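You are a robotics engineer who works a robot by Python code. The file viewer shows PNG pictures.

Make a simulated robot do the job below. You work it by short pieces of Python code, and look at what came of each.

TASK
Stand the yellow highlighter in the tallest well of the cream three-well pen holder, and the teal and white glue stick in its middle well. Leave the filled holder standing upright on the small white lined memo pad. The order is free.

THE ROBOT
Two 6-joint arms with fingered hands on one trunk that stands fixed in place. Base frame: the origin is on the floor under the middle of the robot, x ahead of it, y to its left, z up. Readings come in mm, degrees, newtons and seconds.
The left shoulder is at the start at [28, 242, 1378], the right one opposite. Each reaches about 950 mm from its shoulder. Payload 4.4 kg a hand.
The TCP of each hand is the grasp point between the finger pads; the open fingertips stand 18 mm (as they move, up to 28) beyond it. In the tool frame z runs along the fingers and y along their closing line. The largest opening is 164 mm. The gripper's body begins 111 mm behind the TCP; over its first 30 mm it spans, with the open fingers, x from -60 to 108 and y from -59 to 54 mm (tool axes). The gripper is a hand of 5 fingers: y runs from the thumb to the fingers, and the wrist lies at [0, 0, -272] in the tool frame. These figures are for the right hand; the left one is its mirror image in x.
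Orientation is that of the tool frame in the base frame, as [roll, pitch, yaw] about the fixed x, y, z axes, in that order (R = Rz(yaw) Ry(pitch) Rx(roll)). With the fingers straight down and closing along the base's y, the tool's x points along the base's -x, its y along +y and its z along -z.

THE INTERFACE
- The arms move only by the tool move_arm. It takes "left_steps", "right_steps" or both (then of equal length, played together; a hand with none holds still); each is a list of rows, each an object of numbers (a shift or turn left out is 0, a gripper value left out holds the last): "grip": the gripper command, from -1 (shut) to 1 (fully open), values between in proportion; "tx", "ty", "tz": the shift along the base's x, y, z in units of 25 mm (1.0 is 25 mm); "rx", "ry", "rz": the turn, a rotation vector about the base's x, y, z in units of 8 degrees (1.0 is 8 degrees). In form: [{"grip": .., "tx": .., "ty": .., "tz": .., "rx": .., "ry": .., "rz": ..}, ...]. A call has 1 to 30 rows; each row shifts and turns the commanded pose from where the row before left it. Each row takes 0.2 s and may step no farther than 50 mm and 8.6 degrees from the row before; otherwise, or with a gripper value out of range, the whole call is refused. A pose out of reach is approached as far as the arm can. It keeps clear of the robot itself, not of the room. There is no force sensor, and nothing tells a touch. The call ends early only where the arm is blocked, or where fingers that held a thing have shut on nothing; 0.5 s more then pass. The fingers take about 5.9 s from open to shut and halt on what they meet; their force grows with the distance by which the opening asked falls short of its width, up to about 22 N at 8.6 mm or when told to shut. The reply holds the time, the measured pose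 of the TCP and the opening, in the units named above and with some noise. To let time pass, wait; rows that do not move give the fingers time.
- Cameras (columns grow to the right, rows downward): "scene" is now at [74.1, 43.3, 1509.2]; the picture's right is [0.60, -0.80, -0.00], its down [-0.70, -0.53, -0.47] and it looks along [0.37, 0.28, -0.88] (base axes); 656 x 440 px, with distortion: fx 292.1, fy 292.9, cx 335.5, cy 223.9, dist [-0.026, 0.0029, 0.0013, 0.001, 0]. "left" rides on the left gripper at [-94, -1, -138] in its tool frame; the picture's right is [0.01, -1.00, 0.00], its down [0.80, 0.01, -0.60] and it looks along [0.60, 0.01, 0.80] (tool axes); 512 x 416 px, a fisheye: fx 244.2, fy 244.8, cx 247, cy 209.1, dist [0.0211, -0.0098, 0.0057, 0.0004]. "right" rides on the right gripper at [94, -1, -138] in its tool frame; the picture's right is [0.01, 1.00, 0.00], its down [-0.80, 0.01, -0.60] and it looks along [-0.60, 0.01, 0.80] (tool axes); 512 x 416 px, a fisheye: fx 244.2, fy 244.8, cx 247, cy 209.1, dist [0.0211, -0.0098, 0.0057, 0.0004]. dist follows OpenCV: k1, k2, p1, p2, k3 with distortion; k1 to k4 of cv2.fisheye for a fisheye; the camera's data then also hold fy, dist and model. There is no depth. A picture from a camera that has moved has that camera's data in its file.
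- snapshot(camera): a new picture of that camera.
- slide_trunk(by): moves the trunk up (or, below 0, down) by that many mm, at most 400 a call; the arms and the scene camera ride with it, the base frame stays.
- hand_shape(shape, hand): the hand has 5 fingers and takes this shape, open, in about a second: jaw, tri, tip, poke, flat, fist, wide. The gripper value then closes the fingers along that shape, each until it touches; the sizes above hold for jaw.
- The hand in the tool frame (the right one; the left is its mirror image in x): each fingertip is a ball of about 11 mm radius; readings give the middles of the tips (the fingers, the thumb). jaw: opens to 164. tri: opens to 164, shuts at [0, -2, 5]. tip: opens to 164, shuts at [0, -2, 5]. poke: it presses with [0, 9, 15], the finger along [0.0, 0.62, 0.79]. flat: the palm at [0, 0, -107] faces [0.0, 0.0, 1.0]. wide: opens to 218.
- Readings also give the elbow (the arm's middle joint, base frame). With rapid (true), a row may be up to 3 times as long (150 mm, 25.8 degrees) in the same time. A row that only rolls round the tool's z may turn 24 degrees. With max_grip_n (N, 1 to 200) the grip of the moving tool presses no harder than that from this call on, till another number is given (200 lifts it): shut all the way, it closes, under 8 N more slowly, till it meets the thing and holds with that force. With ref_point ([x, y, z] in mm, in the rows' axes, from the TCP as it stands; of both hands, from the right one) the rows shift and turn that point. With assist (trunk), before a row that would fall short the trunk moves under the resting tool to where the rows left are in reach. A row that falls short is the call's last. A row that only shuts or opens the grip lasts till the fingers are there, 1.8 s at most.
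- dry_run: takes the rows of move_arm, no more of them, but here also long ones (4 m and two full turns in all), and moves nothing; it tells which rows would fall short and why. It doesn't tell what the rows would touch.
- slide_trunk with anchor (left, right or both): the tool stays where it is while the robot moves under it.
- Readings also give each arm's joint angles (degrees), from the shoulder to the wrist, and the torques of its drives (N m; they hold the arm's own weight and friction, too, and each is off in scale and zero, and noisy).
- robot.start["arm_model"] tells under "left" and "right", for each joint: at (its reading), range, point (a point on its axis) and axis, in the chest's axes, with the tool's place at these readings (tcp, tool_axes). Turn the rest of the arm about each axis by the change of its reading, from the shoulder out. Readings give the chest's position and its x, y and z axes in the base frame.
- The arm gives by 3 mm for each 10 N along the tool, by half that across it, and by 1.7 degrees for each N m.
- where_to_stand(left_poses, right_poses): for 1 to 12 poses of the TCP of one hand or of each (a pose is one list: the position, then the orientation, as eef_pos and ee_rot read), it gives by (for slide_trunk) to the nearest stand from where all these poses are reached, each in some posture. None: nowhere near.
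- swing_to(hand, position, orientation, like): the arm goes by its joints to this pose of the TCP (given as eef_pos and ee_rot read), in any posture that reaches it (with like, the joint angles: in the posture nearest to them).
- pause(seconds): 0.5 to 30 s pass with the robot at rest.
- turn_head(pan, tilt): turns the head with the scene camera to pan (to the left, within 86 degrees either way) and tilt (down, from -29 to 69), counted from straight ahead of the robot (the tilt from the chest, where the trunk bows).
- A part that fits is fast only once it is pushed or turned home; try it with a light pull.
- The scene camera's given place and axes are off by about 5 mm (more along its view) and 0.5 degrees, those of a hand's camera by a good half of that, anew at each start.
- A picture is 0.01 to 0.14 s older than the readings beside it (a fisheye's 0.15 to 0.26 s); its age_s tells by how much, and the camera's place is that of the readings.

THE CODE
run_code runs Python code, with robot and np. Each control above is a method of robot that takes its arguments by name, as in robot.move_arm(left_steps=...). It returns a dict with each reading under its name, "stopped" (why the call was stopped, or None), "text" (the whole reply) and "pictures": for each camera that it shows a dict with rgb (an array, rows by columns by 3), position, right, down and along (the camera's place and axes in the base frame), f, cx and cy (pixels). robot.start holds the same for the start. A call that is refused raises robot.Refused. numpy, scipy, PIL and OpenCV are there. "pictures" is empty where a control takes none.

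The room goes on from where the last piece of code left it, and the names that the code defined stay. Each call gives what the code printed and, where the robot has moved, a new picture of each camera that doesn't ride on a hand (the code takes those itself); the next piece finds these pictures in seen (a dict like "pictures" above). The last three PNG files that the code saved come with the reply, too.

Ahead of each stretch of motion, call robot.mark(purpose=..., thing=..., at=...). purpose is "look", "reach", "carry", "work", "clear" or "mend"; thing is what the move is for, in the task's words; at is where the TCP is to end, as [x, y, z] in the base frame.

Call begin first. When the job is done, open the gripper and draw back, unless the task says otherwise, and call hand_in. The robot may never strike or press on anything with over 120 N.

Request:
begin()

```text
The code runs in /workdir/runs/start0.
clock: 0.0
left_eef_pos: [476.5, 489.2, 1006.2]
left_ee_rot: [-180.0, -0.1, 179.9]
left_grip_width: 163.7
left_shape: jaw
left_fingertips: [[-42.8, 92.6, 5.9], [-14.2, 93.6, 5.5], [13.1, 92.8, 6.8], [42.6, 92.9, 6.3], [-0.2, -96.9, 2.6]]
left_joint angles: [20.0, 51.6, 0.0, 93.2, 53.5, -110.6, 98.7]
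left_joint torques: [16.74, 10.51, -0.27, 5.64, -0.21, 0.03, -0.02]
left_elbow: [154.4, 509.2, 1183.8]
right_eef_pos: [661.7, -240.7, 960.5]
right_ee_rot: [-179.9, -0.1, 180.0]
right_grip_width: 163.8
right_shape: jaw
right_fingertips: [[43.0, 93.6, 7.0], [14.1, 92.3, 7.4], [-13.9, 93.1, 7.0], [-42.4, 93.6, 6.6], [-0.1, -96.3, 3.7]]
right_joint angles: [51.3, 13.2, 0.0, 54.0, 15.1, -103.5, -83.1]
right_joint torques: [35.2, 5.41, -0.71, 6.97, 0.27, -0.07, 0.11]
right_elbow: [330.1, -276.6, 1187.4]
trunk travel left (down, up): [-628.0, 114.0]
chest position: [10.0, 3.2, 1375.3]
chest axes: [[1.0, 0.0, -0.0095], [0.0, 1.0, -0.0021], [0.0095, 0.0021, 1.0]]
head pan, tilt: [37.2, 61.8]
at 0 s; pictures: scene
```

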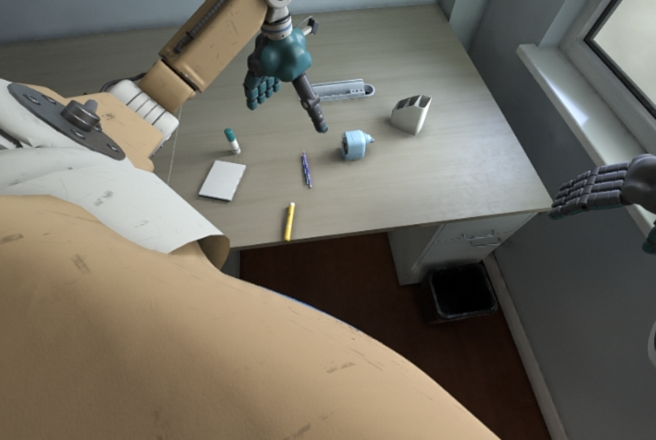

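```python
import cv2, json
from PIL import Image
print(robot.start.keys())
print(robot.start['text'])
print(json.dumps(robot.start['arm_model'], default=lambda o: o.tolist() if hasattr(o,'tolist') else str(o)))
P={}
for c in ['scene','left','right']:
    r=robot.snapshot(camera=c)
    p=r['pictures'][c]; P[c]=p
    print(c,{k:v for k,v in p.items() if k!='rgb'})
def save(p,name,scale=2,box=None):
    im=Image.fromarray(p['rgb'] if isinstance(p,dict) else p)
    if box: im=im.crop(box)
    im=im.resize((int(im.width*scale),int(im.height*scale)),Image.LANCZOS)
    im.save(name)
save(P['scene'],'s.png',4,(170,50,470,260))
save(P['left'],'l.png',2)
save(P['right'],'r.png',2)
```

```text
dict_keys(['stopped', 'text', 'clock', 'left_eef_pos', 'left_ee_rot', 'left_grip_width', 'left_shape', 'left_fingertips', 'left_joint angles', 'left_joint torques', 'left_elbow', 'right_eef_pos', 'right_ee_rot', 'right_grip_width', 'right_shape', 'right_fingertips', 'right_joint angles', 'right_joint torques', 'right_elbow', 'trunk travel left (down, up)', 'chest position', 'chest axes', 'head pan, tilt', 'pictures', 'arm_model'])
clock: 0.0
left_eef_pos: [476.5, 489.2, 1006.2]
left_ee_rot: [-180.0, -0.1, 179.9]
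left_grip_width: 163.7
left_shape: jaw
left_fingertips: [[-42.8, 92.6, 5.9], [-14.2, 93.6, 5.5], [13.1, 92.8, 6.8], [42.6, 92.9, 6.3], [-0.2, -96.9, 2.6]]
left_joint angles: [20.0, 51.6, 0.0, 93.2, 53.5, -110.6, 98.7]
left_joint torques: [16.74, 10.51, -0.27, 5.64, -0.21, 0.03, -0.02]
left_elbow: [154.4, 509.2, 1183.8]
right_eef_pos: [661.7, -240.7, 960.5]
right_ee_rot: [-179.9, -0.1, 180.0]
right_grip_width: 163.8
right_shape: jaw
right_fingertips: [[43.0, 93.6, 7.0], [14.1, 92.3, 7.4], [-13.9, 93.1, 7.0], [-42.4, 93.6, 6.6], [-0.1, -96.3, 3.7]]
right_joint angles: [51.3, 13.2, 0.0, 54.0, 15.1, -103.5, -83.1]
right_joint torques: [35.2, 5.41, -0.71, 6.97, 0.27, -0.07, 0.11]
right_elbow: [330.1, -276.6, 1187.4]
trunk travel left (down, up): [-628.0, 114.0]
chest position: [10.0, 3.2, 1375.3]
chest axes: [[1.0, 0.0, -0.0095], [0.0, 1.0, -0.0021], [0.0095, 0.0021, 1.0]]
head pan, tilt: [37.2, 61.8]
{"left": {"at": [20.01, 51.65, 0.0, 93.18, 53.49, -110.6, 98.74], "range": [[-66.0, 170.0], [-23.0, 147.0], [0.0, 0.0], [2.0, 144.0], [-164.0, 164.0], [-115.0, 115.0], [-172.0, 172.0]], "point": [[10.6, 167.5, 1.5], [17.8, 239.1, 2.9], [48.2, 320.8, -57.5], [147.9, 508.4, -188.1], [254.4, 516.9, -167.1], [458.6, 484.9, -86.2], [459.4, 485.1, -141.2]], "axis": [[0.002, -0.9547, -0.2976], [0.9374, -0.1018, 0.3331], [0.0, 0.0, 0.0], [0.1988, -0.629, -0.7516], [-0.9201, 0.1444, -0.3642], [-0.153, -0.9882, -0.0051], [-0.0139, -0.003, 0.9999]], "slides": [false, false, false, false, false, false, false], "tcp": [462.4, 485.7, -358.2], "tool_axes": [[-0.9999, 0.0012, -0.0139], [0.0011, 1.0, 0.003], [0.0139, 0.003, -0.9999]]}, "right": {"at": [51.29, 13.2, 0.0, 54.02, 15.09, -103.48, -83.09], "range": [[-66.0, 170.0], [-23.0, 147.0], [0.0, 0.0], [2.0, 144.0], [-164.0, 164.0], [-115.0, 115.0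], [-172.0, 172.0]], "point": [[10.6, -173.4, 0.8], [27.1, -243.0, 8.3], [110.2, -255.3, -56.5], [323.0, -277.1, -184.7], [431.8, -272.0, -187.7], [645.2, -246.0, -132.7], [646.0, -245.9, -187.7]], "axis": [[-0.002, -0.956, 0.2935], [-0.6202, -0.229, -0.7503], [0.0, 0.0, 0.0], [0.0526, -0.9664, 0.2515], [0.9617, 0.1169, 0.2478], [0.1208, -0.9927, -0.0007], [0.015, 0.0026, -0.9999]], "slides": [false, false, false, false, false, false, false], "tcp": [649.3, -245.3, -404.6], "tool_axes": [[-0.9999, -0.0005, -0.015], [-0.0006, 1.0, 0.0025], [0.015, 0.0026, -0.9999]]}}
scene {'position': array([  74.1,   43.3, 1509.2]), 'right': array([ 0.6049, -0.7963, -0.0024]), 'down': array([-0.7047, -0.5339, -0.4672]), 'along': array([ 0.3707,  0.2843, -0.8841]), 'f': 292.1, 'cx': 335.5, 'cy': 223.9, 'fy': 292.9, 'dist': array([-0.026 ,  0.0029,  0.0013,  0.001 ,  0.    ]), 'model': 'radial', 'age_s': 0.043}
left {'position': array([ 569.4,  489.9, 1143.9]), 'right': array([-0.0129, -0.9999,  0.0018]), 'down': array([-0.7983,  0.0114,  0.602 ]), 'along': array([-0.602 ,  0.0063, -0.7984]), 'f': 244.2, 'cx': 247.0, 'cy': 209.1, 'fy': 244.8, 'dist': array([ 0.0211, -0.0098,  0.0057,  0.0004]), 'model': 'fisheye', 'age_s': 0.172}
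right {'position': array([ 569.4, -243.2, 1098.1]), 'right': array([-1.270e-02,  9.999e-01, -7.000e-04]), 'down': array([0.7998, 0.0106, 0.6001]), 'along': array([ 0.6   ,  0.007 , -0.7999]), 'f': 244.2, 'cx': 247.0, 'cy': 209.1, 'fy': 244.8, 'dist': array([ 0.0211, -0.0098,  0.0057,  0.0004]), 'model': 'fisheye', 'age_s': 0.192}
at 0 s; pictures: s.png, l.png, r.png
```

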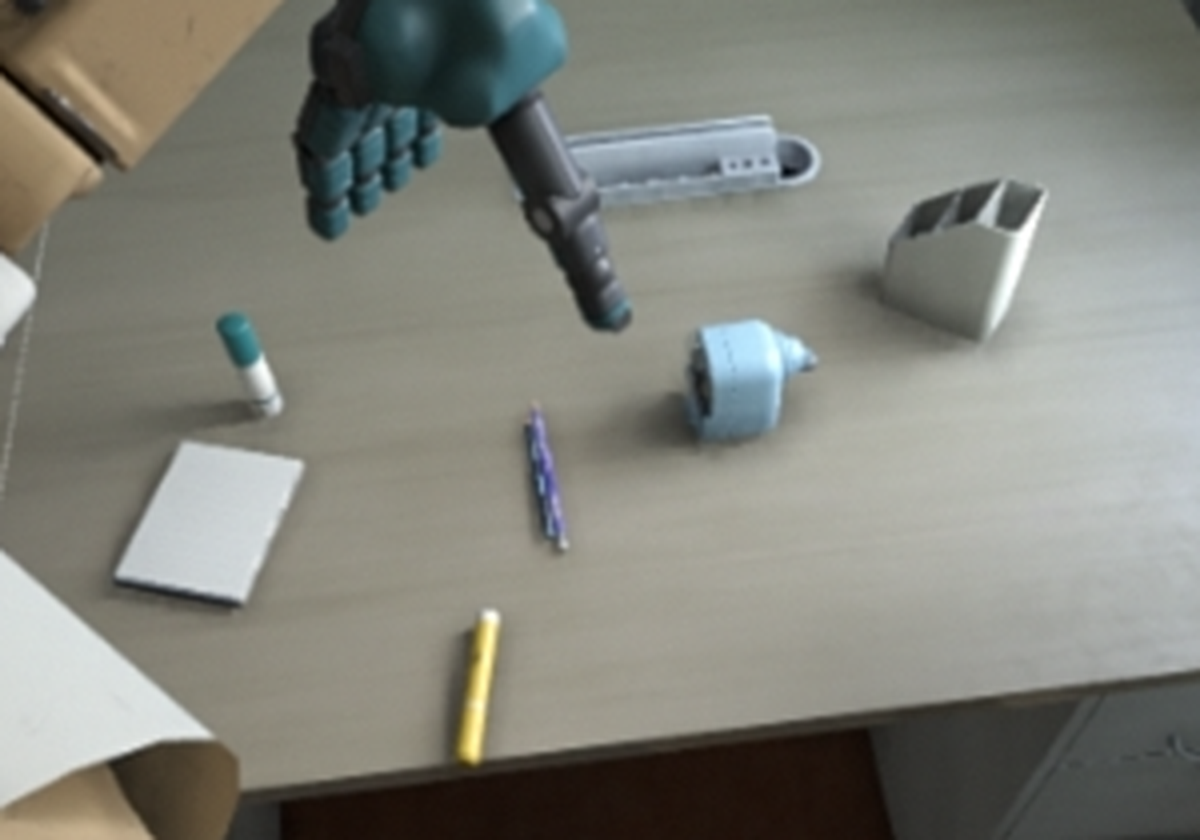

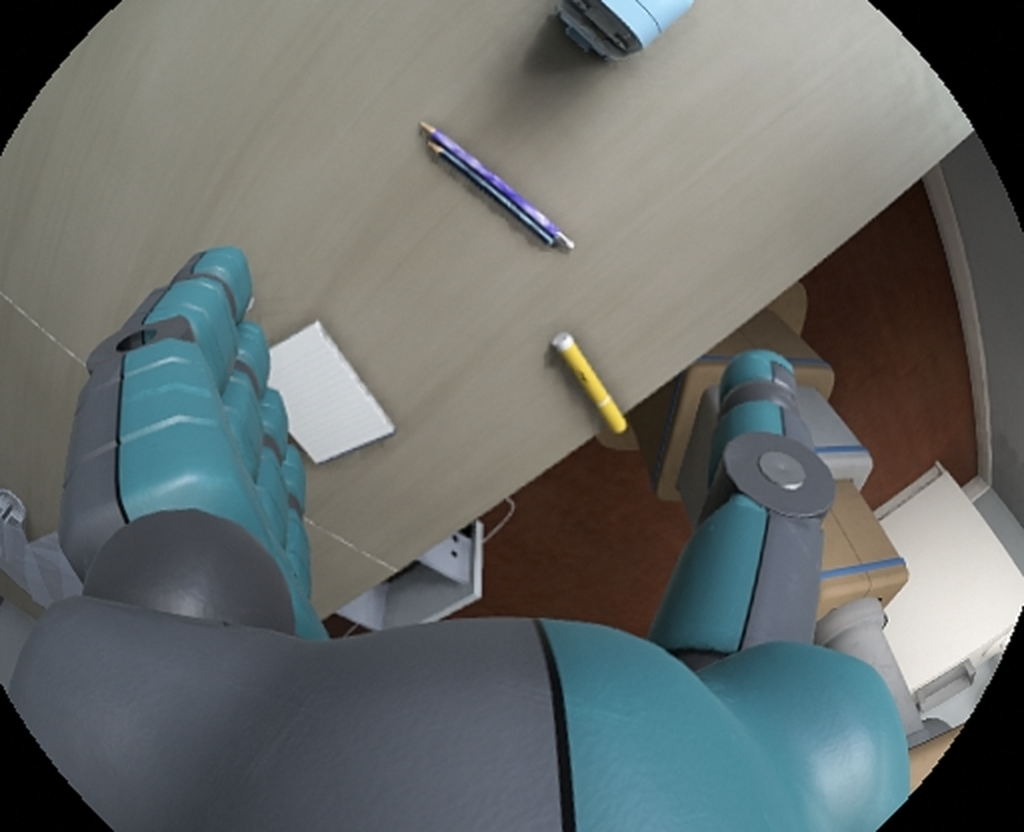

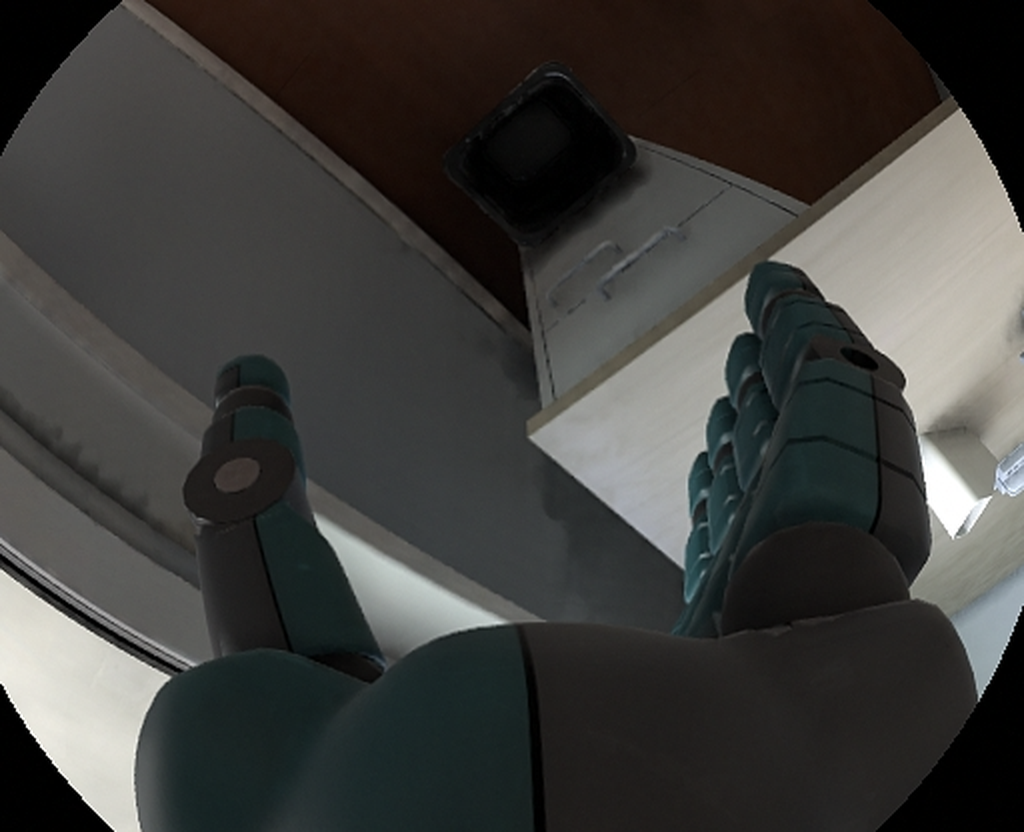

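```python
from scipy.spatial.transform import Rotation as Rot
np.set_printoptions(precision=1,suppress=True)
def camR(p): return np.stack([p['right'],p['down'],p['along']],1)
def Kof(p): return np.array([[p['f'],0,p['cx']],[0,p['fy'],p['cy']],[0,0,1.]])
def ray(p,uv):
    pts=np.array([[uv]],float)
    if p['model']=='fisheye': n=cv2.fisheye.undistortPoints(pts,Kof(p),np.array(p['dist'],float))[0,0]
    else: n=cv2.undistortPoints(pts,Kof(p),np.array(p['dist'],float))[0,0]
    d=camR(p)@np.array([n[0],n[1],1.]); return np.array(p['position'],float),d/np.linalg.norm(d)
def proj(p,X):
    X=np.atleast_2d(np.array(X,float)); c=(X-p['position'])@np.linalg.inv(camR(p)).T
    if p['model']=='fisheye':
        r=np.hypot(c[:,0],c[:,1]); th=np.arctan2(r,c[:,2]); k=p['dist']
        td=th*(1+k[0]*th**2+k[1]*th**4+k[2]*th**6+k[3]*th**8)
        return np.stack([p['f']*td*c[:,0]/r+p['cx'],p['fy']*td*c[:,1]/r+p['cy']],1)
    return cv2.projectPoints(c,np.zeros(3),np.zeros(3),Kof(p),np.array(p['dist'],float))[0][:,0]
def onz(p,uv,z):
    o,d=ray(p,uv); return o+d*(z-o[2])/d[2]
def tri(*obs):
    A=np.zeros((3,3));b=np.zeros(3);rs=[]
    for p,uv in obs:
        o,d=ray(p,uv);M=np.eye(3)-np.outer(d,d);A+=M;b+=M@o;rs.append((o,M))
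    X=np.linalg.solve(A,b); return X,[round(float(np.linalg.norm(M@(X-o))),1) for o,M in rs]
def avg(cam,n=8):
    ps=[robot.snapshot(camera=cam)['pictures'][cam] for _ in range(n)]
    p=dict(ps[0]); p['rgb']=np.mean([q['rgb'] for q in ps],0).round().astype(np.uint8)
    for k in ['position','right','down','along']: p[k]=np.mean([q[k] for q in ps],0)
    return p
S0=avg('scene');L0=avg('left');R0=avg('right')
def s4(x,y): return (170+(x+.5)/4-.5,50+(y+.5)/4-.5)
def h2(x,y): return ((x+.5)/2-.5,(y+.5)/2-.5)
for n,a,b in [('pad far right',(304,461),(319,321)),('pad near right',(243,600),(394,428)),('pad near left',(114,576),(316,462)),('hl white end',(490,614),(562,341)),('hl yellow end',(468,760),(620,428)),('pencil tip',(534,401),(420,124)),('pencil end',(564,549),(573,248))]:
    print(n,*tri((S0,s4(*a)),(L0,h2(*b))))
print('corner',*tri((S0,(553,205)),(R0,h2(528,434))))
save(S0,'s.png',10,(375,80,445,145))
save(S0,'s2.png',8,(190,115,320,250))
save(R0,'r.png',8,(440,190,512,290))
```

```text
pad far right [387.3 653.6 753. ] [1.8, 1.8]
pad near right [263.2 597.  751.6] [0.1, 0.1]
pad near left [216.9 694.4 752.9] [0.5, 0.5]
hl white end [365.5 431.6 759.8] [0.1, 0.1]
hl yellow end [265.3 364.6 758.8] [0.0, 0.0]
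pencil tip [552.4 546.5 750.5] [0.7, 0.7]
pencil end [448.9 427.  753.5] [1.2, 1.2]
corner [ 854.4 -208.1  743.4] [1.3, 1.3]
at 0 s; pictures: s.png, s2.png, r.png
```

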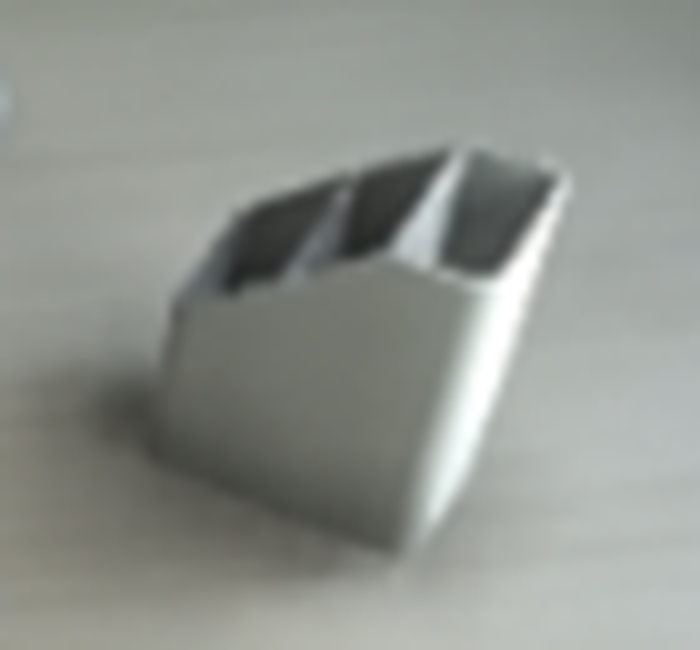

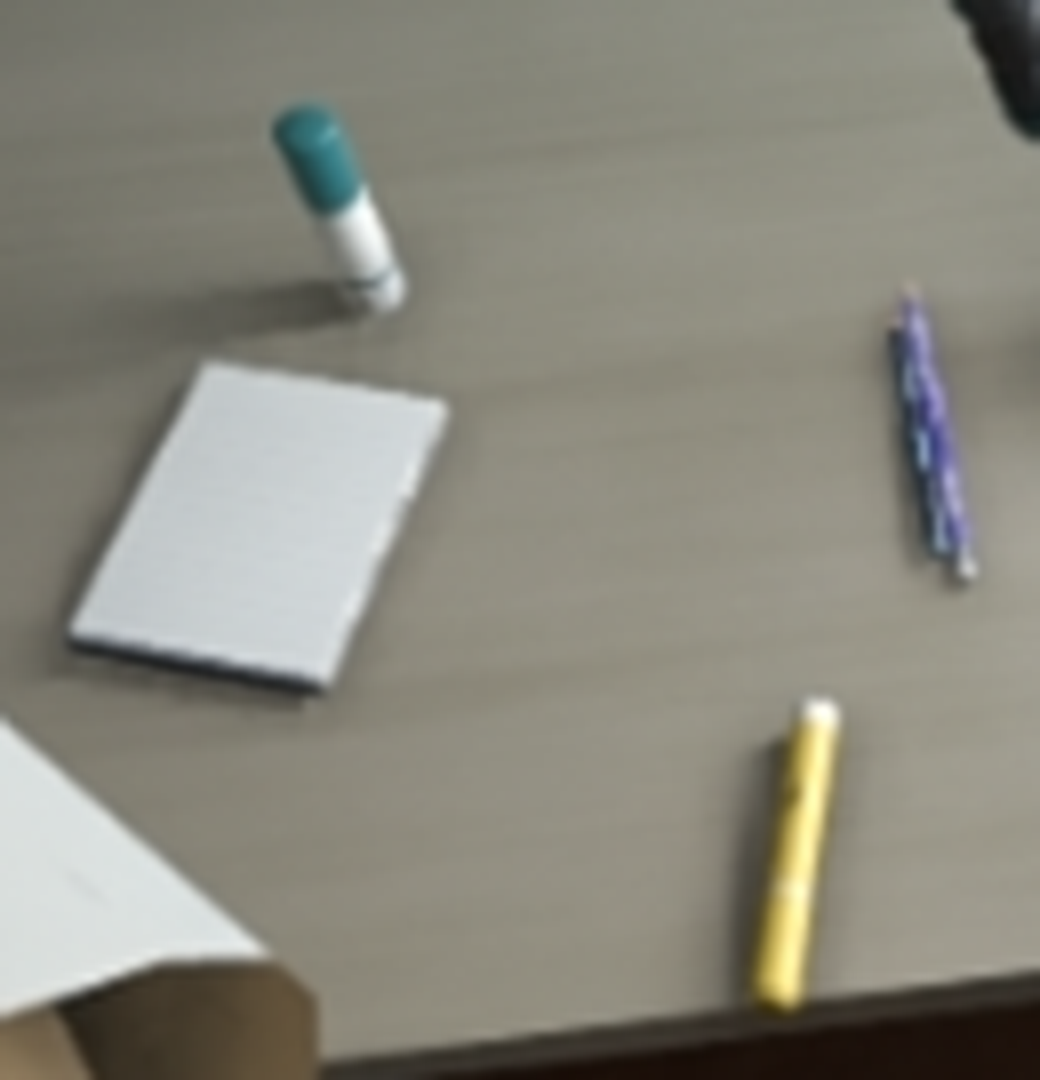

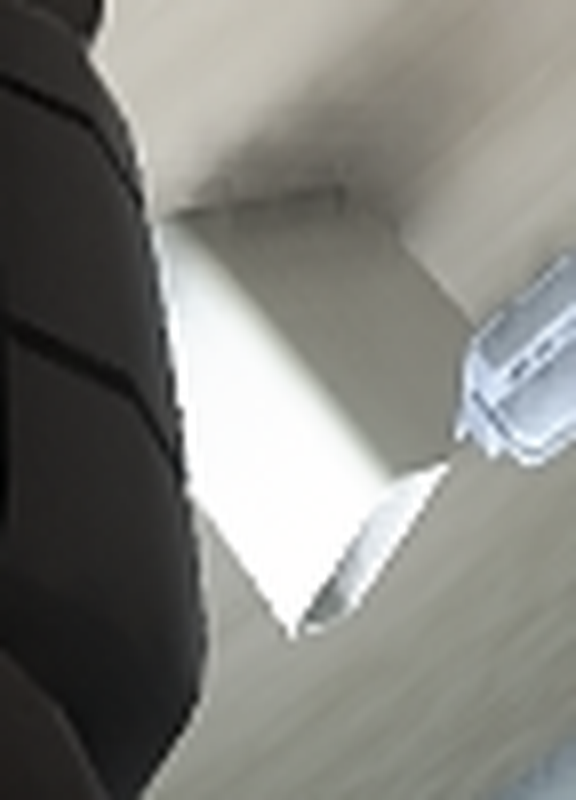

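```python
def cz(box,s):
    return lambda x,y:(box[0]+(x+.5)/s-.5,box[1]+(y+.5)/s-.5)
a=cz((375,80),10); b=cz((440,190),8); g=cz((190,115),8)
for n,u,v in [('near bottom',(408,553),(170,215)),('near top',(482,288),(395,478)),('peak near',(388,255),(450,460)),('far top',(570,175),(293,638)),('near left bottom',(152,455),(352,185))]:
    print(n,*tri((S0,a(*u)),(R0,b(*v))),onz(S0,a(*u),745))
for n,u in [('peak far',(460,147)),('peak near',(388,255)),('far top',(570,175)),('near top',(482,288)),('low near',(178,305)),('low far',(235,213)),('div near',(290,280)),('div far',(350,178))]:
    print(n,[onz(S0,a(*u),z) for z in (800,820,840,860)])
print('glue base',onz(S0,g(376,288),745),[onz(S0,g(303,125),z) for z in (820,830,840,850)])
print('pad',[onz(S0,g(*u),753) for u in [(205,362),(449,403),(328,684),(68,632)]])
print('edge',onz(S0,s4(250,790),745),onz(S0,s4(468,767),745),onz(S0,s4(1190,668),745))
print('blue',onz(S0,s4(740,385),780),'tray',onz(S0,s4(800,165),760),onz(S0,s4(520,190),760))
```

```text
near bottom [840.4 276.5 755. ] [1.3, 1.3] [848.7 279.1 745. ]
near top [838.5 279.1 870.1] [2.1, 2.1] [984.2 324.5 745. ]
peak near [837.  311.4 867.6] [2.4, 2.4] [978.3 361.7 745. ]
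far top [898.4 280.8 873.7] [2.3, 2.3] [1060.8  328.3  745. ]
near left bottom [829.2 374.2 753.1] [2.0, 2.0] [834.5 376.9 745. ]
peak far [array([978.8, 346.6, 800. ]), array([953.3, 338.1, 820. ]), array([927.8, 329.5, 840. ]), array([902.3, 321. , 860. ])]
peak near [array([913.3, 338.8, 800. ]), array([889.6, 330.5, 820. ]), array([865.9, 322.2, 840. ]), array([842.3, 313.8, 860. ])]
far top [array([989.8, 307.8, 800. ]), array([964. , 300.3, 820. ]), array([938.2, 292.9, 840. ]), array([912.4, 285.4, 860. ])]
near top [array([918.7, 304.3, 800. ]), array([894.9, 296.9, 820. ]), array([871. , 289.6, 840. ]), array([847.2, 282.2, 860. ])]
low near [array([846.7, 384.3, 800. ]), array([824.9, 374.6, 820. ]), array([803.1, 365. , 840. ]), array([781.3, 355.4, 860. ])]
low far [array([899.1, 393. , 800. ]), array([875.8, 383.2, 820. ]), array([852.5, 373.3, 840. ]), array([829.3, 363.4, 860. ])]
div near [array([881.2, 359.7, 800. ]), array([858.5, 350.8, 820. ]), array([835.7, 341.9, 840. ]), array([812.9, 333. , 860. ])]
div far [array([940.1, 369.9, 800. ]), array([915.6, 360.6, 820. ]), array([891.2, 351.4, 840. ]), array([866.8, 342.2, 860. ])]
glue base [415.7 732.5 745. ] [array([424.6, 752.5, 820. ]), array([419.5, 742.3, 830. ]), array([414.4, 732. , 840. ]), array([409.3, 721.7, 850. ])]
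pad [array([340.8, 753.5, 753. ]), array([387. , 655.4, 753. ]), array([262.1, 594.1, 753. ]), array([217., 694., 753.])]
edge [156.9 479.2 745. ] [264.7 366.8 745. ] [653.4 -11.4 745. ]
blue [648.9 403.1 780. ] tray [927.7 529.3 760. ] [738.4 721.5 760. ]
at 0 s; pictures: none, as the robot has not moved
```

```python
from scipy.optimize import least_squares
AM=robot.start['arm_model']['left']
q0=np.array(AM['at']); rng=np.array(AM['range']); PT=np.array(AM['point']); AX=np.array(AM['axis']); 
T0=np.array(AM['tcp']); TA=np.array(AM['tool_axes']).T
CP=np.array(robot.start['chest position']); CA=np.array(robot.start['chest axes']).T
def fk(q,cp=None,ca=None):
    cp=CP if cp is None else cp; ca=CA if ca is None else ca
    R=np.eye(3);t=np.zeros(3);pts=[]
    for i in range(7):
        pts.append(R@PT[i]+t)
        if i==2: continue
        Ri=Rot.from_rotvec(AX[i]/np.linalg.norm(AX[i])*np.radians(q[i]-q0[i])).as_matrix()
        t=R@(PT[i]-Ri@PT[i])+t; R=R@Ri
    return cp+ca@(R@T0+t), ca@R@TA, cp+np.array(pts)@ca.T
idx=[0,1,3,4,5,6]
def ik(p,R,qi=None,dz=0):
    qi=q0 if qi is None else np.array(qi,float)
    cp=CP+[0,0,dz]
    def f(x):
        q=np.zeros(7);q[idx]=x;pp,RR,_=fk(q,cp)
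        return np.r_[pp-p,300*Rot.from_matrix(RR@R.T).as_rotvec()]
    s=least_squares(f,np.clip(qi[idx],rng[idx,0]+.01,rng[idx,1]-.01),bounds=(rng[idx,0],rng[idx,1]))
    q=np.zeros(7);q[idx]=s.x
    return q,float(np.linalg.norm(s.fun))
Rdown=np.diag([-1.,1,-1])
def ori(az,tilt,roll=0):
    # tool z leans from straight down toward azimuth az by tilt; tool y to the left of az; roll about tool z
    return Rot.from_euler('z',az,degrees=True).as_matrix()@Rot.from_euler('y',-tilt,degrees=True).as_matrix()@Rdown@Rot.from_euler('z',roll,degrees=True).as_matrix()
def rpy(R): return Rot.from_matrix(R).as_euler('xyz',degrees=True)
def pose(p,R): return [float(v) for v in list(p)+list(rpy(R))]
print(fk(q0)[:2])
for tilt in (0,20,30,45,60,75):
    R=ori(6,tilt)
    r=robot.where_to_stand(left_poses=[pose([868,328,795],R)])
    print(tilt,r['text'][:300])
    for dz in (0,-100,-200,-300): print('   ',dz,*ik(np.array([868,328,795]),R,dz=dz))
r=robot.where_to_stand(left_poses=[pose([868,315,830],ori(-84,0))]);print(r['text'])
```

```text
(array([ 469. ,  488.1, 1011.7]), array([[-1.,  0.,  0.],
       [ 0.,  1.,  0.],
       [-0.,  0., -1.]]))
0 by: None
    0 [ 60.7  15.7   0.   10.1  16.7 -53.3  92. ] 166.57887528446682
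    -100 [ 67.2  17.9   0.   10.1  17.3 -62.1  91.7] 137.9643070346414
    -200 [ 74.   20.2   0.   10.1  17.6 -70.6  91.6] 119.55688732781658
    -300 [ 81.   22.5   0.   10.1  17.6 -78.5  91.4] 111.12340767255544
20 by: None
    0 [ 57.9  14.7   0.   10.1  15.8 -38.5  92.5] 113.2767668909296
    -100 [ 64.7  17.    0.   10.1  16.7 -47.5  92.1] 78.46987356625775
    -200 [ 72.   19.5   0.   10.1  17.2 -56.9  91.7] 55.500916399220614
    -300 [ 79.5  22.    0.   10.1  17.4 -65.7  91.5] 44.08684732761055
30 by: None
    0 [ 56.   14.1   0.   10.1  14.9 -30.   93.1] 92.17013859760357
    -100 [ 62.9  16.4   0.   10.1  16.1 -38.9  92.4] 52.91430993745971
    -200 [ 70.5  19.    0.   10.1  16.9 -48.7  91.9] 26.3472784171574
    -300 [ 78.2  21.6   0.   10.1  17.2 -58.2  91.6] 12.444603186868841
45 by: -500.0
    0 [ 52.6  13.    0.   10.1  11.7 -15.5  95.8] 71.49108462813302
    -100 [ 59.3  15.2   0.   10.1  14.3 -23.4  93.8] 23.87229477653004
    -200 [ 57.1  17.8   0.   31.   12.5 -43.4  97.2] 3.9829840379881057e-13
    -300 [ 57.7  20.7   0.   46.5  13.2 -59.6  98.9] 3.806365737231981e-13
60 by: -500.0
    0 [ 48.4  11.8   0.   10.7 -65.2  -1.6 172. ] 68.6081420460987
    -100 [ 54.4  13.6   0.   10.1  -1.2  -4.7 108.8] 13.058093967314383
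    -200 [ 45.1  15.9   0.   45.1   4.3 -30.5 103.8] 1.3958434907942483e-13
    -300 [ 46.1  18.8   0.   60.    7.  -46.5 103.4] 7.776221131561631e-13
75 by: -400.0
    0 [45.  10.5  0.  10.1 21.8 15.5 84.3] 84.4003208837537
    -100 [49.6 12.   0.  10.1 23.  14.3 83.8] 25.362446678995713
    -200 [ 40.6  13.8   0.   42.4 -24.3  -9.7 130.3] 4.3813608975635686e-13
    -300 [ 39.1  16.5   0.   62.   -3.9 -27.1 111.2] 2.7299478443922925e-13
by: None
at 0 s; pictures: scene
```

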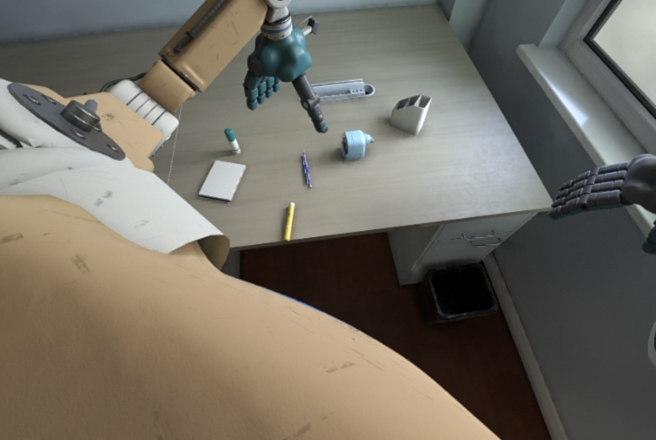

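```python
def rows_to(p0,R0,p1,R1,step=40,astep=7,n=None,grip=None,g0=None):
    d=np.array(p1,float)-p0; rv=np.degrees(Rot.from_matrix(R1@R0.T).as_rotvec())
    if n is None: n=max(1,int(np.ceil(max(np.linalg.norm(d)/step,np.linalg.norm(rv)/astep))))
    out=[]
    for i in range(n):
        r=dict(zip(['tx','ty','tz','rx','ry','rz'],[float(v) for v in np.r_[d/n/25,rv/n/8]]))
        if grip is not None: r['grip']=float(grip)
        out.append(r)
    return out
def cur(r): return np.array(r['left_eef_pos'],float),Rot.from_euler('xyz',r['left_ee_rot'],degrees=True).as_matrix()
p0,Rr0=cur(robot.start)
for tilt,x in ((45,868),(60,868),(60,850),(70,860),(60,800),(60,760)):
    r=robot.dry_run(left_steps=rows_to(p0,Rr0,[x,328,800],ori(6,tilt)))
    print(tilt,x,{k:v for k,v in r.items() if k not in('pictures',)})
for x in (760,780,800,820,840,850,860,870,880,900,920):
    print(x,[robot.where_to_stand(left_poses=[pose([x,328,800],ori(6,t))])['text'] for t in (45,60,75)])
```

```text
45 868 {'stopped': None, 'text': 'left hand would fall short: row 10, 11, 12 (row 10: the arm is stretched; short by 11.0 mm and 1.0 degrees; the last pose is in reach with the trunk moved by -150.0 mm; with assist the robot looks for a place from which the rows are in reach)\nleft fingertips at the last pose, as now bent (base frame): [[890.0, 424.0, 828.0], [870.0, 422.0, 808.0], [850.0, 420.0, 788.0], [830.0, 418.0, 767.0], [878.0, 232.0, 800.0]]', 'left hand would fall short': 'row 10, 11, 12 (row 10: the arm is stretched; short by 11.0 mm and 1.0 degrees; the last pose is in reach with the trunk moved by -150.0 mm; with assist the robot looks for a place from which the rows are in reach)', 'left fingertips at the last pose, as now bent (base frame)': [[890.0, 424.0, 828.0], [870.0, 422.0,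 808.0], [850.0, 420.0, 788.0], [830.0, 418.0, 767.0], [878.0, 232.0, 800.0]]}
60 868 {'stopped': None, 'text': 'left hand would fall short: row 11, 12 (row 11: the arm is stretched; short by 30.0 mm and 4.0 degrees; the last pose is in reach with the trunk moved by -250.0 mm; with assist the robot looks for a place from which the rows are in reach)\nleft fingertips at the last pose, as now bent (base frame): [[882.0, 423.0, 836.0], [868.0, 422.0, 811.0], [854.0, 420.0, 787.0], [840.0, 419.0, 762.0], [878.0, 232.0, 801.0]]', 'left hand would fall short': 'row 11, 12 (row 11: the arm is stretched; short by 30.0 mm and 4.0 degrees; the last pose is in reach with the trunk moved by -250.0 mm; with assist the robot looks for a place from which the rows are in reach)', 'left fingertips at the last pose, as now bent (base frame)': [[882.0, 423.0, 836.0], [868.0, 422.0, 811.0], [854.0, 420.0, 787.0], [840.0, 419.0, 762.0], [878.0, 232.0, 801.0]]}
60 850 {'stopped': None, 'text': 'left hand would fall short: row 11, 12 (row 11: the arm is stretched; short by 14.0 mm and 2.0 degrees; the last pose is in reach with the trunk moved by -200.0 mm; with assist the robot looks for a place from which the rows are in reach)\nleft fingertips at the last pose, as now bent (base frame): [[864.0, 423.0, 836.0], [850.0, 422.0, 811.0], [836.0, 420.0, 787.0], [822.0, 419.0, 762.0], [860.0, 232.0, 801.0]]', 'left hand would fall short': 'row 11, 12 (row 11: the arm is stretched; short by 14.0 mm and 2.0 degrees; the last pose is in reach with the trunk moved by -200.0 mm; with assist the robot looks for a place from which the rows are in reach)', 'left fingertips at the last pose, as now bent (base frame)': [[864.0, 423.0, 836.0], [850.0, 422.0, 811.0], [836.0, 420.0, 787.0], [822.0, 419.0, 762.0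], [860.0, 232.0, 801.0]]}
70 860 {'stopped': None, 'text': 'left hand would fall short: row 11, 12 (row 11: the arm is stretched; short by 28.0 mm and 4.0 degrees; the last pose is in reach with the trunk moved by -200.0 mm; with assist the robot looks for a place from which the rows are in reach)\nleft fingertips at the last pose, as now bent (base frame): [[869.0, 423.0, 841.0], [859.0, 421.0, 813.0], [849.0, 420.0, 787.0], [840.0, 419.0, 760.0], [871.0, 232.0, 801.0]]', 'left hand would fall short': 'row 11, 12 (row 11: the arm is stretched; short by 28.0 mm and 4.0 degrees; the last pose is in reach with the trunk moved by -200.0 mm; with assist the robot looks for a place from which the rows are in reach)', 'left fingertips at the last pose, as now bent (base frame)': [[869.0, 423.0, 841.0], [859.0, 421.0, 813.0], [849.0, 420.0, 787.0], [840.0, 419.0, 760.0], [871.0, 232.0, 801.0]]}
60 800 {'stopped': None, 'text': 'left hand would fall short: row 11 (row 11: the arm is stretched; short by 12.0 mm and 2.0 degrees; the last pose is in reach with the trunk moved by -100.0 mm; with assist the robot looks for a place from which the rows are in reach)\nleft fingertips at the last pose, as now bent (base frame): [[815.0, 422.0, 837.0], [800.0, 421.0, 812.0], [786.0, 419.0, 788.0], [772.0, 418.0, 763.0], [810.0, 231.0, 801.0]]', 'left hand would fall short': 'row 11 (row 11: the arm is stretched; short by 12.0 mm and 2.0 degrees; the last pose is in reach with the trunk moved by -100.0 mm; with assist the robot looks for a place from which the rows are in reach)', 'left fingertips at the last pose, as now bent (base frame)': [[815.0, 422.0, 837.0], [800.0, 421.0, 812.0], [786.0, 419.0, 788.0], [772.0, 418.0, 763.0], [810.0, 231.0, 801.0]]}
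60 760 {'stopped': None, 'text': 'every row is in reach\nleft fingertips at the last pose, as now bent (base frame): [[775.0, 423.0, 837.0], [761.0, 421.0, 812.0], [747.0, 420.0, 787.0], [732.0, 418.0, 762.0], [771.0, 231.0, 801.0]]', 'every row is in reach': '', 'left fingertips at the last pose, as now bent (base frame)': [[775.0, 423.0, 837.0], [761.0, 421.0, 812.0], [747.0, 420.0, 787.0], [732.0, 418.0, 762.0], [771.0, 231.0, 801.0]]}
760 ['by: -300.0', 'by: -200.0', 'by: -300.0']
780 ['by: -300.0', 'by: -300.0', 'by: -300.0']
800 ['by: -400.0', 'by: -300.0', 'by: -300.0']
820 ['by: -500.0', 'by: -400.0', 'by: -300.0']
840 ['by: -500.0', 'by: -400.0', 'by: -400.0']
850 ['by: -500.0', 'by: -400.0', 'by: -400.0']
860 ['by: -500.0', 'by: -500.0', 'by: -400.0']
870 ['by: -500.0', 'by: -500.0', 'by: -400.0']
880 ['by: -500.0', 'by: -500.0', 'by: -500.0']
900 ['by: -500.0', 'by: -600.0', 'by: -500.0']
920 ['by: -500.0', 'by: -600.0', 'by: -600.0']
at 0 s; pictures: scene
```

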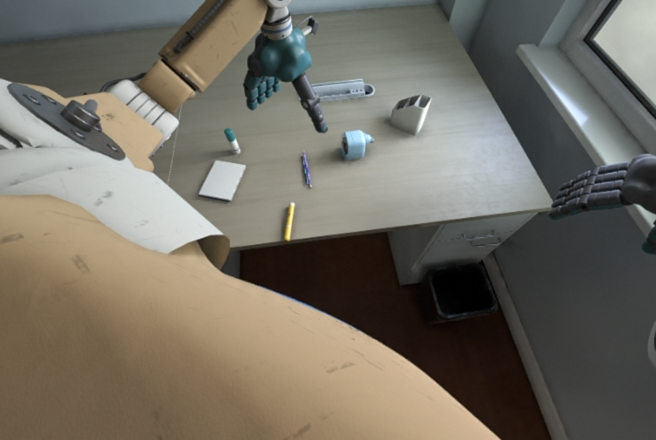

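```python
robot.mark(purpose='reach',thing='cream three-well pen holder',at=[860,327,792])
r=robot.hand_shape(shape='tri',hand='left'); print(r['text'])
L1=avg('left',3); S1=avg('scene',4)
save(L1,'l.png',2); save(S1,'s.png',6,(220,0,360,150))
```

```text
clock: 0.9
left_eef_pos: [476.5, 488.8, 1006.0]
left_ee_rot: [-180.0, -0.2, 179.9]
left_grip_width: 163.7
left_shape: tri
left_fingertips: [[-42.8, 92.6, 5.9], [-14.2, 93.6, 5.5], [13.1, 92.8, 6.8], [42.6, 92.9, 6.3], [-0.2, -96.9, 2.6]]
left_joint angles: [20.1, 51.6, 0.0, 93.1, 53.5, -110.7, 98.7]
left_joint torques: [16.61, 10.11, 0.12, 5.41, -0.34, 0.0, -0.05]
left_elbow: [158.3, 509.5, 1185.8]
right_eef_pos: [661.7, -241.0, 960.8]
right_ee_rot: [-179.8, -0.1, 180.0]
right_grip_width: 163.8
right_shape: jaw
right_fingertips: [[43.0, 93.6, 7.0], [14.1, 92.3, 7.4], [-13.9, 93.1, 7.0], [-42.4, 93.6, 6.6], [-0.1, -96.3, 3.7]]
right_joint angles: [51.4, 13.2, 0.0, 53.9, 15.0, -103.5, -83.1]
right_joint torques: [35.09, 5.69, -0.9, 6.65, 0.32, -0.04, 0.1]
right_elbow: [331.6, -273.2, 1189.5]
trunk travel left (down, up): [-628.0, 114.0]
chest position: [10.0, 3.1, 1375.3]
chest axes: [[1.0, 0.0, -0.0095], [0.0, 1.0, -0.0021], [0.0095, 0.0021, 1.0]]
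head pan, tilt: [37.2, 61.8]
at 1 s; pictures: scene, l.png, s.png
```

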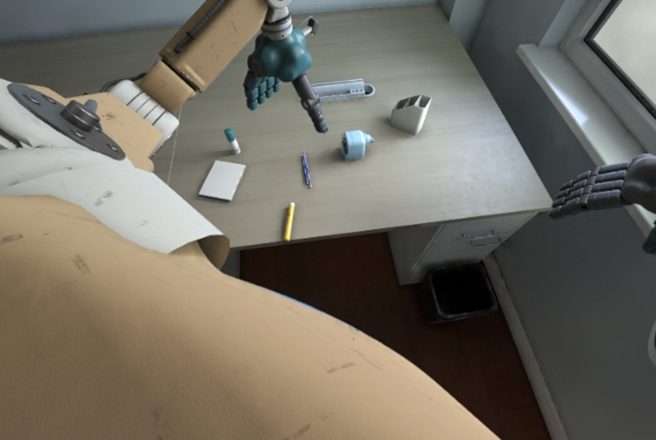

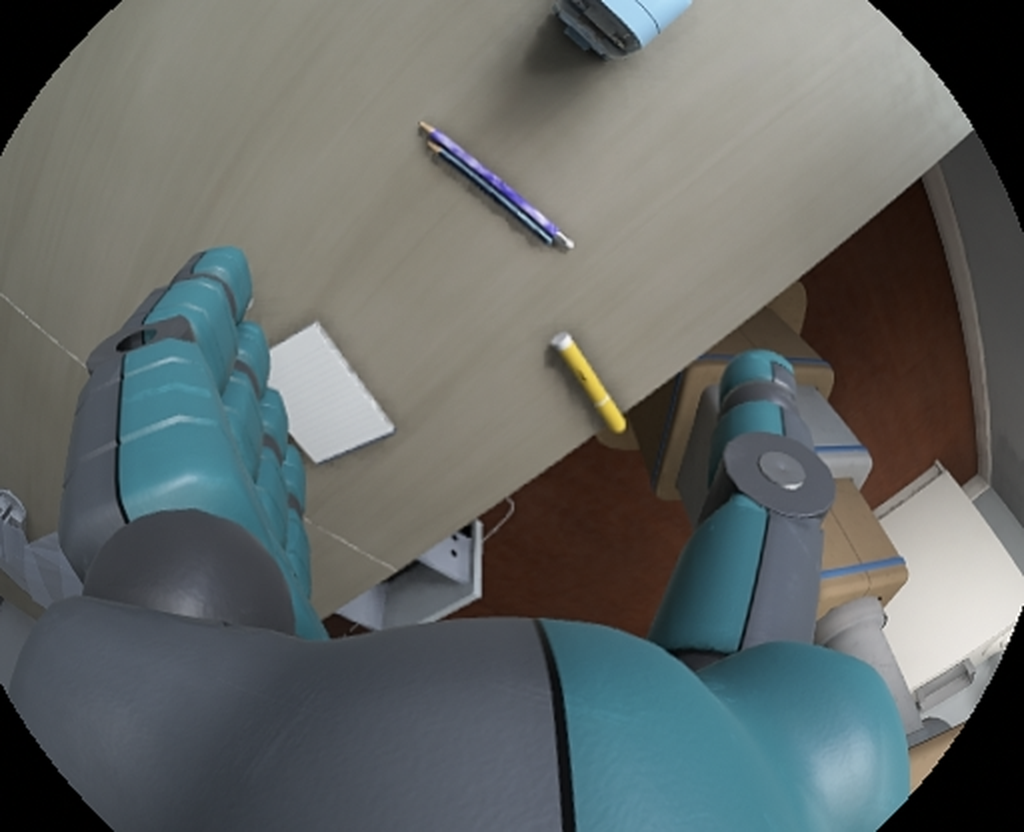

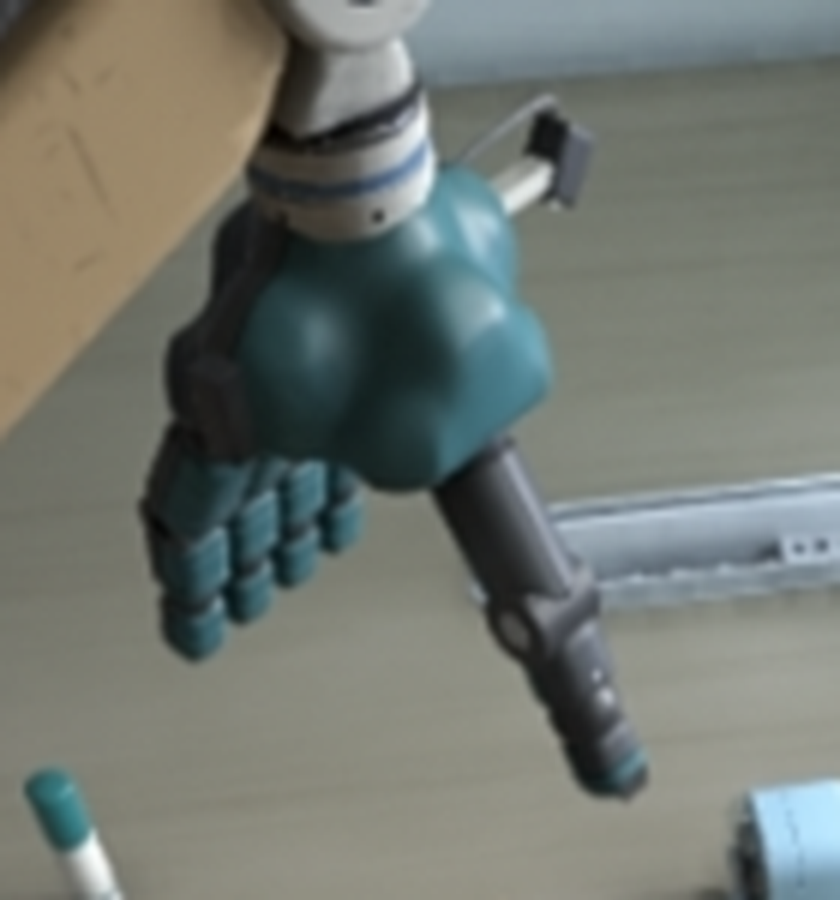

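```python
p,R=cur(r)
def on_tool_x(pic,uv,x,p,R):
    o,d=ray(pic,uv);o=R.T@(o-p);d=R.T@d;return o+d*(x-o[0])/d[0]
c=cz((220,0),6)
for n,uv,x in [('thumb tip',(606,760),0),('thumb joint',(545,605),0),('thumb base',(470,460),0),('little tip',(195,630),43),('little j2',(192,600),43),('little j1',(187,530),43),('little base',(215,430),43)]:
    print(n,on_tool_x(S1,c(*uv),x,p,R))
for n,uv,x in [('thumb tip',(757,385),0),('thumb joint',(781,468),-14),('thumb base',(735,650),0),('index tip',(222,278),-43),('index j1',(145,338),-55),('index base',(185,600),-43)]:
    print(n,on_tool_x(L1,h2(*uv),x,p,R))
print(proj(L1,[p+R@np.array(t) for t in r['left_fingertips']])*2)
print((proj(S1,[p+R@np.array(t) for t in r['left_fingertips']])-[220,0]+.5)*6)
# sill edge
def plane(pic,a,b):
    o,d1=ray(pic,a);_,d2=ray(pic,b);n=np.cross(d1,d2);return n/np.linalg.norm(n),o
n1,o1=plane(S0,(517,50),(590,155))
for uv in [(315,515),(420,590)]:
    o,d=ray(R0,h2(*uv));print('sill',o+d*((o1-o)@n1)/(d@n1))
# postures
for dz in (-150,-180,-200):
    print('dz',dz)
    q=q0
    for nm,pp,RR in [('pre',[760,316,890],ori(6,45)),('g',[860,327,795],ori(6,45)),('lift',[840,327,900],ori(6,45)),('mid',[500,480,900],ori(16,45)),('pad26',[302,674,803],ori(26,45)),('pad58',[302,674,803],ori(58,45)),('pad90',[302,674,803],ori(90,45)),('pad116',[302,674,803],ori(116,45))]:
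        q,e=ik(np.array(pp),RR,q,dz);print(nm,q,round(e,1),fk(q,CP+[0,0,dz])[2][[3,5]].ravel())
```

```text
thumb tip [  0.  -93.3   5.2]
thumb joint [  0.  -67.5 -56.3]
thumb base [   0.   -37.3 -103.3]
little tip [43.  96.8  8.4]
little j2 [43.  92.5 -8.9]
little j1 [ 43.   81.9 -47. ]
little base [  43.    47.3 -104. ]
thumb tip [  0.  -98.9   5. ]
thumb joint [-14.  -72.8 -55.9]
thumb base [  0.  -49.1 -97.1]
index tip [-43.   97.2  12.4]
index j1 [-55.   77.  -57.3]
index base [ -43.    41.6 -110.1]
[[224.3 283.7]
 [241.6 356.7]
 [264.  414.8]
 [283.  470.7]
 [754.9 387.5]]
[[339.5 523.2]
 [292.8 555.9]
 [250.7 593.1]
 [201.4 629.6]
 [613.5 759.1]]
sill [1645.8 -773.   156.6]
sill [-2685.2   298.4  3205.3]
dz -150
pre [ 35.2  18.3   0.   80.7   9.6 -70.8 103.4] 0.0 [ 261.4  328.3  972.8  568.7  295.9 1082.3]
g [ 58.5  16.4   0.   19.6  13.2 -33.4  95.6] 0.0 [ 356.   282.  1082.6  668.7  306.9  987.4]
lift [ 49.5  19.4   0.   55.1  11.8 -59.8 100.3] 0.0 [ 325.1  314.5 1040.2  648.7  306.9 1092.3]
mid [ -7.5  61.2   0.  124.   29.9 -66.9 137.7] 0.0 [  14.8  552.9 1054.4  315.1  427.  1092.3]
pad26 [-45.5  80.2   0.  105.9  10.8 -23.5 172. ] 33.8 [ -87.6  581.4 1197.4  157.   592.8  979.4]
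pad58 [-26.7  60.1   0.  114.5   8.1 -71.8 172. ] 39.2 [ -78.   544.4 1065.5  233.9  494.8  977.5]
pad90 [  -5.5   42.6    0.   105.4   -6.9 -104.7  172. ] 63.2 [ 18.1 482.2 964.6 344.4 453.  975.9]
pad116 [  10.4   40.2    0.    84.3  -11.3 -115.   172. ] 116.5 [112.7 467.7 966.9 439.7 491.  974.2]
dz -180
pre [ 37.   19.6   0.   82.9  10.7 -74.7 103.9] 0.0 [ 270.   333.3  952.4  568.7  295.9 1082.3]
g [ 54.9  17.2   0.   32.1  11.8 -42.2  97.6] 0.0 [ 344.5  292.7 1033.9  668.7  306.9  987.3]
lift [ 50.8  20.4   0.   57.8  12.4 -63.8 100.6] 0.0 [ 329.5  318.3 1018.4  648.7  306.9 1092.3]
mid [ -6.8  68.3   0.  125.9  34.2 -67.1 142.5] 0.0 [  22.3  571.8 1064.   315.1  427.  1092.3]
pad26 [-45.2  84.9   0.  106.4  15.3 -24.6 172. ] 54.9 [ -68.2  587.6 1188.   174.7  594.7  968. ]
pad58 [-25.   62.6   0.  117.    9.8 -76.9 172. ] 52.2 [ -65.9  552.8 1045.4  246.   486.   969.5]
pad90 [  -4.4   44.6    0.   108.2   -5.8 -108.9  172. ] 65.4 [ 24.9 491.5 943.5 348.7 447.8 970.7]
pad116 [  11.6   42.6    0.    83.9   -9.5 -115.   172. ] 116.4 [118.5 478.  948.3 445.1 502.9 962. ]
dz -200
pre [ 38.3  20.4   0.   84.1  11.4 -77.2 104.3] 0.0 [ 276.3  336.5  939.7  568.7  295.9 1082.3]
g [ 54.1  17.7   0.   37.1  11.7 -46.4  98.2] 0.0 [ 341.8  297.2 1010.6  668.7  306.9  987.3]
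lift [ 51.8  21.1   0.   59.2  12.9 -66.2 100.7] 0.0 [ 333.   320.5 1004.9  648.7  306.9 1092.3]
mid [ -6.4  73.7   0.  127.   37.3 -66.4 145.9] 0.0 [  27.   582.5 1074.9  315.1  427.  1092.3]
pad26 [-44.9  87.9   0.  106.6  18.3 -25.3 172. ] 69.0 [ -55.   590.5 1181.4  187.   595.7  960.3]
pad58 [-23.7  64.1   0.  118.6  11.  -80.4 172. ] 60.7 [ -57.2  557.8 1031.4  254.1  479.7  964.2]
pad90 [  -3.5   46.2    0.   109.9   -4.9 -111.7  172. ] 67.3 [ 30.5 498.  930.2 351.8 444.7 967.4]
pad116 [  12.6   44.4    0.    83.3   -7.8 -115.   172. ] 117.9 [123.2 485.8 937.7 449.4 512.8 955.9]
at 1 s; pictures: none, as the robot has not moved
```

```python
def ik_free(p,R,dz=0,qi=None):
    # position by 3 arm joints, wrist unbounded
    global rng
    keep=rng.copy(); rng=rng.copy(); rng[4]=[-360,360]; rng[5]=[-179,0]; rng[6]=[-400,400]
    best=None
    for s in ([q0] if qi is None else [qi])+[np.array([0,50,0,100,j5,-60,j7]) for j5 in (0,-90,90) for j7 in (150,-30)]:
        q,e=ik(np.array(p,float),R,s,dz)
        if best is None or e<best[1]: best=(q,e)
        if e<.1: break
    rng=keep
    q=best[0];q[[4,6]]=(q[[4,6]]+180)%360-180
    return q,round(best[1],1)
for dz in (-170,-80,0,100):
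  for tilt in (35,45):
    for az in (-64,-40,-20,0,26,58):
        print(dz,tilt,az,*ik_free([302,674,803],ori(az,tilt),dz))
```

```text
-170 35 -64 [ -9.5  75.8   0.   52.4 118.4 -85.3 -21. ] 0.0
-170 35 -40 [-33.6  85.5   0.   71.  141.9 -56.1  -6.2] 0.0
-170 35 -20 [-54.7  98.5   0.   84.7 175.4 -30.7 -10.8] 0.0
-170 35 0 [ -66.   107.8    0.    93.9 -130.1  -16.6  -41.1] 13.6
-170 35 26 [ -64.4  110.6    0.   107.2  -18.3  -19.1 -128.3] 20.1
-170 35 58 [ -42.9   95.1    0.   116.1   32.1  -51.1 -162.5] 0.0
-170 45 -64 [  2.1  70.3   0.   33.1 116.3 -97.8 -31. ] 0.0
-170 45 -40 [-29.4  79.1   0.   62.8 147.5 -63.8 -15.2] 0.0
-170 45 -20 [-50.1  88.7   0.   81.  177.9 -36.2 -19.8] 0.0
-170 45 0 [ -66.   100.7    0.    95.6 -114.7  -22.7  -62.8] 2.2
-170 45 26 [ -66.   104.6    0.   110.8  -33.9  -30.  -120.5] 5.7
-170 45 58 [ -38.9   79.8    0.   119.7   13.8  -62.5 -165.4] 0.0
-80 35 -64 [  2.6  64.1   0.   35.1 104.  -87.2 -30.8] 0.0
-80 35 -40 [-19.2  68.9   0.   59.7 121.6 -62.1  -6.1] 0.0
-80 35 -20 [-32.   72.5   0.   75.3 126.1 -39.4  13.7] 0.0
-80 35 0 [-39.5  74.6   0.   88.3 107.6 -20.2  51.3] 0.0
-80 35 26 [-40.   72.7   0.  100.6  37.1 -26.2 140.8] 0.0
-80 35 58 [-29.   62.5   0.  106.6  21.3 -59.5 170.9] 0.0
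-80 45 -64 [ 15.7  61.6   0.   10.  101.3 -96.4 -45.8] 14.4
-80 45 -40 [-14.8  64.9   0.   47.6 130.4 -69.9 -18.5] 0.0
-80 45 -20 [-31.7  68.2   0.   69.5 143.  -42.   -5.5] 0.0
-80 45 0 [-41.1  69.6   0.   85.9 142.4 -15.3  12.3] 0.0
-80 45 26 [-42.2  66.3   0.  101.1   7.9 -20.4 161.6] 0.0
-80 45 58 [-30.1  54.    0.  108.4   2.4 -59.6 174.9] 0.0
0 35 -64 [ 16.2  56.4   0.   10.1  93.  -84.1 -46.2] 14.5
0 35 -40 [ -7.   58.    0.   41.5 111.7 -66.3 -15.7] 0.0
0 35 -20 [-20.7  59.3   0.   61.6 114.9 -45.2   8.1] 0.0
0 35 0 [-28.2  59.    0.   76.   98.5 -27.5  43.2] 0.0
0 35 26 [-30.3  55.6   0.   88.8  40.1 -27.5 119.1] 0.0
0 35 58 [-23.3  47.8   0.   94.7  12.8 -54.2 161.3] 0.0
0 45 -64 [ 13.4  56.3   0.   10.1 101.3 -87.8 -48.5] 42.5
0 45 -40 [  8.   54.8   0.   10.1 116.5 -79.9 -36.8] 2.4
0 45 -20 [-19.4  56.2   0.   52.9 132.1 -49.  -10.8] 0.0
0 45 0 [-29.7  55.5   0.   72.1 127.8 -23.   11.5] 0.0
0 45 26 [-32.8  50.8   0.   88.   19.3 -16.3 134. ] 0.0
0 45 58 [-24.8  41.1   0.   95.2  -6.2 -50.8 168.8] 0.0
100 35 -64 [ 13.6  49.8   0.   10.1  93.2 -72.4 -48.6] 56.0
100 35 -40 [  9.7  48.5   0.   10.1 106.  -65.2 -35.3] 24.5
100 35 -20 [ -1.6  47.3   0.   27.2 113.6 -52.4 -14.9] 0.0
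100 35 0 [-14.7  46.1   0.   52.2 104.8 -31.5  18.6] 0.0
100 35 26 [-19.7  42.3   0.   68.   48.3 -21.1  94.5] 0.0
100 35 58 [-15.5  36.1   0.   74.5   4.5 -41.7 155.8] 0.0
100 45 -64 [ 11.3  50.    0.   10.1 100.8 -76.7 -51.3] 84.5
100 45 -40 [  6.7  48.1   0.   10.1 116.4 -68.7 -40.6] 47.8
100 45 -20 [  4.1  45.6   0.   10.1 128.2 -60.8 -33.6] 12.4
100 45 0 [-14.1  43.5   0.   44.1 133.2 -33.3 -11.1] 0.0
100 45 26 [-21.4  38.7   0.   65.4  52.6  -6.8  86.9] 0.0
100 45 58 [-16.8  31.1   0.   73.5 -17.9 -36.7 170.8] 0.0
at 1 s; pictures: none, as the robot has not moved
```

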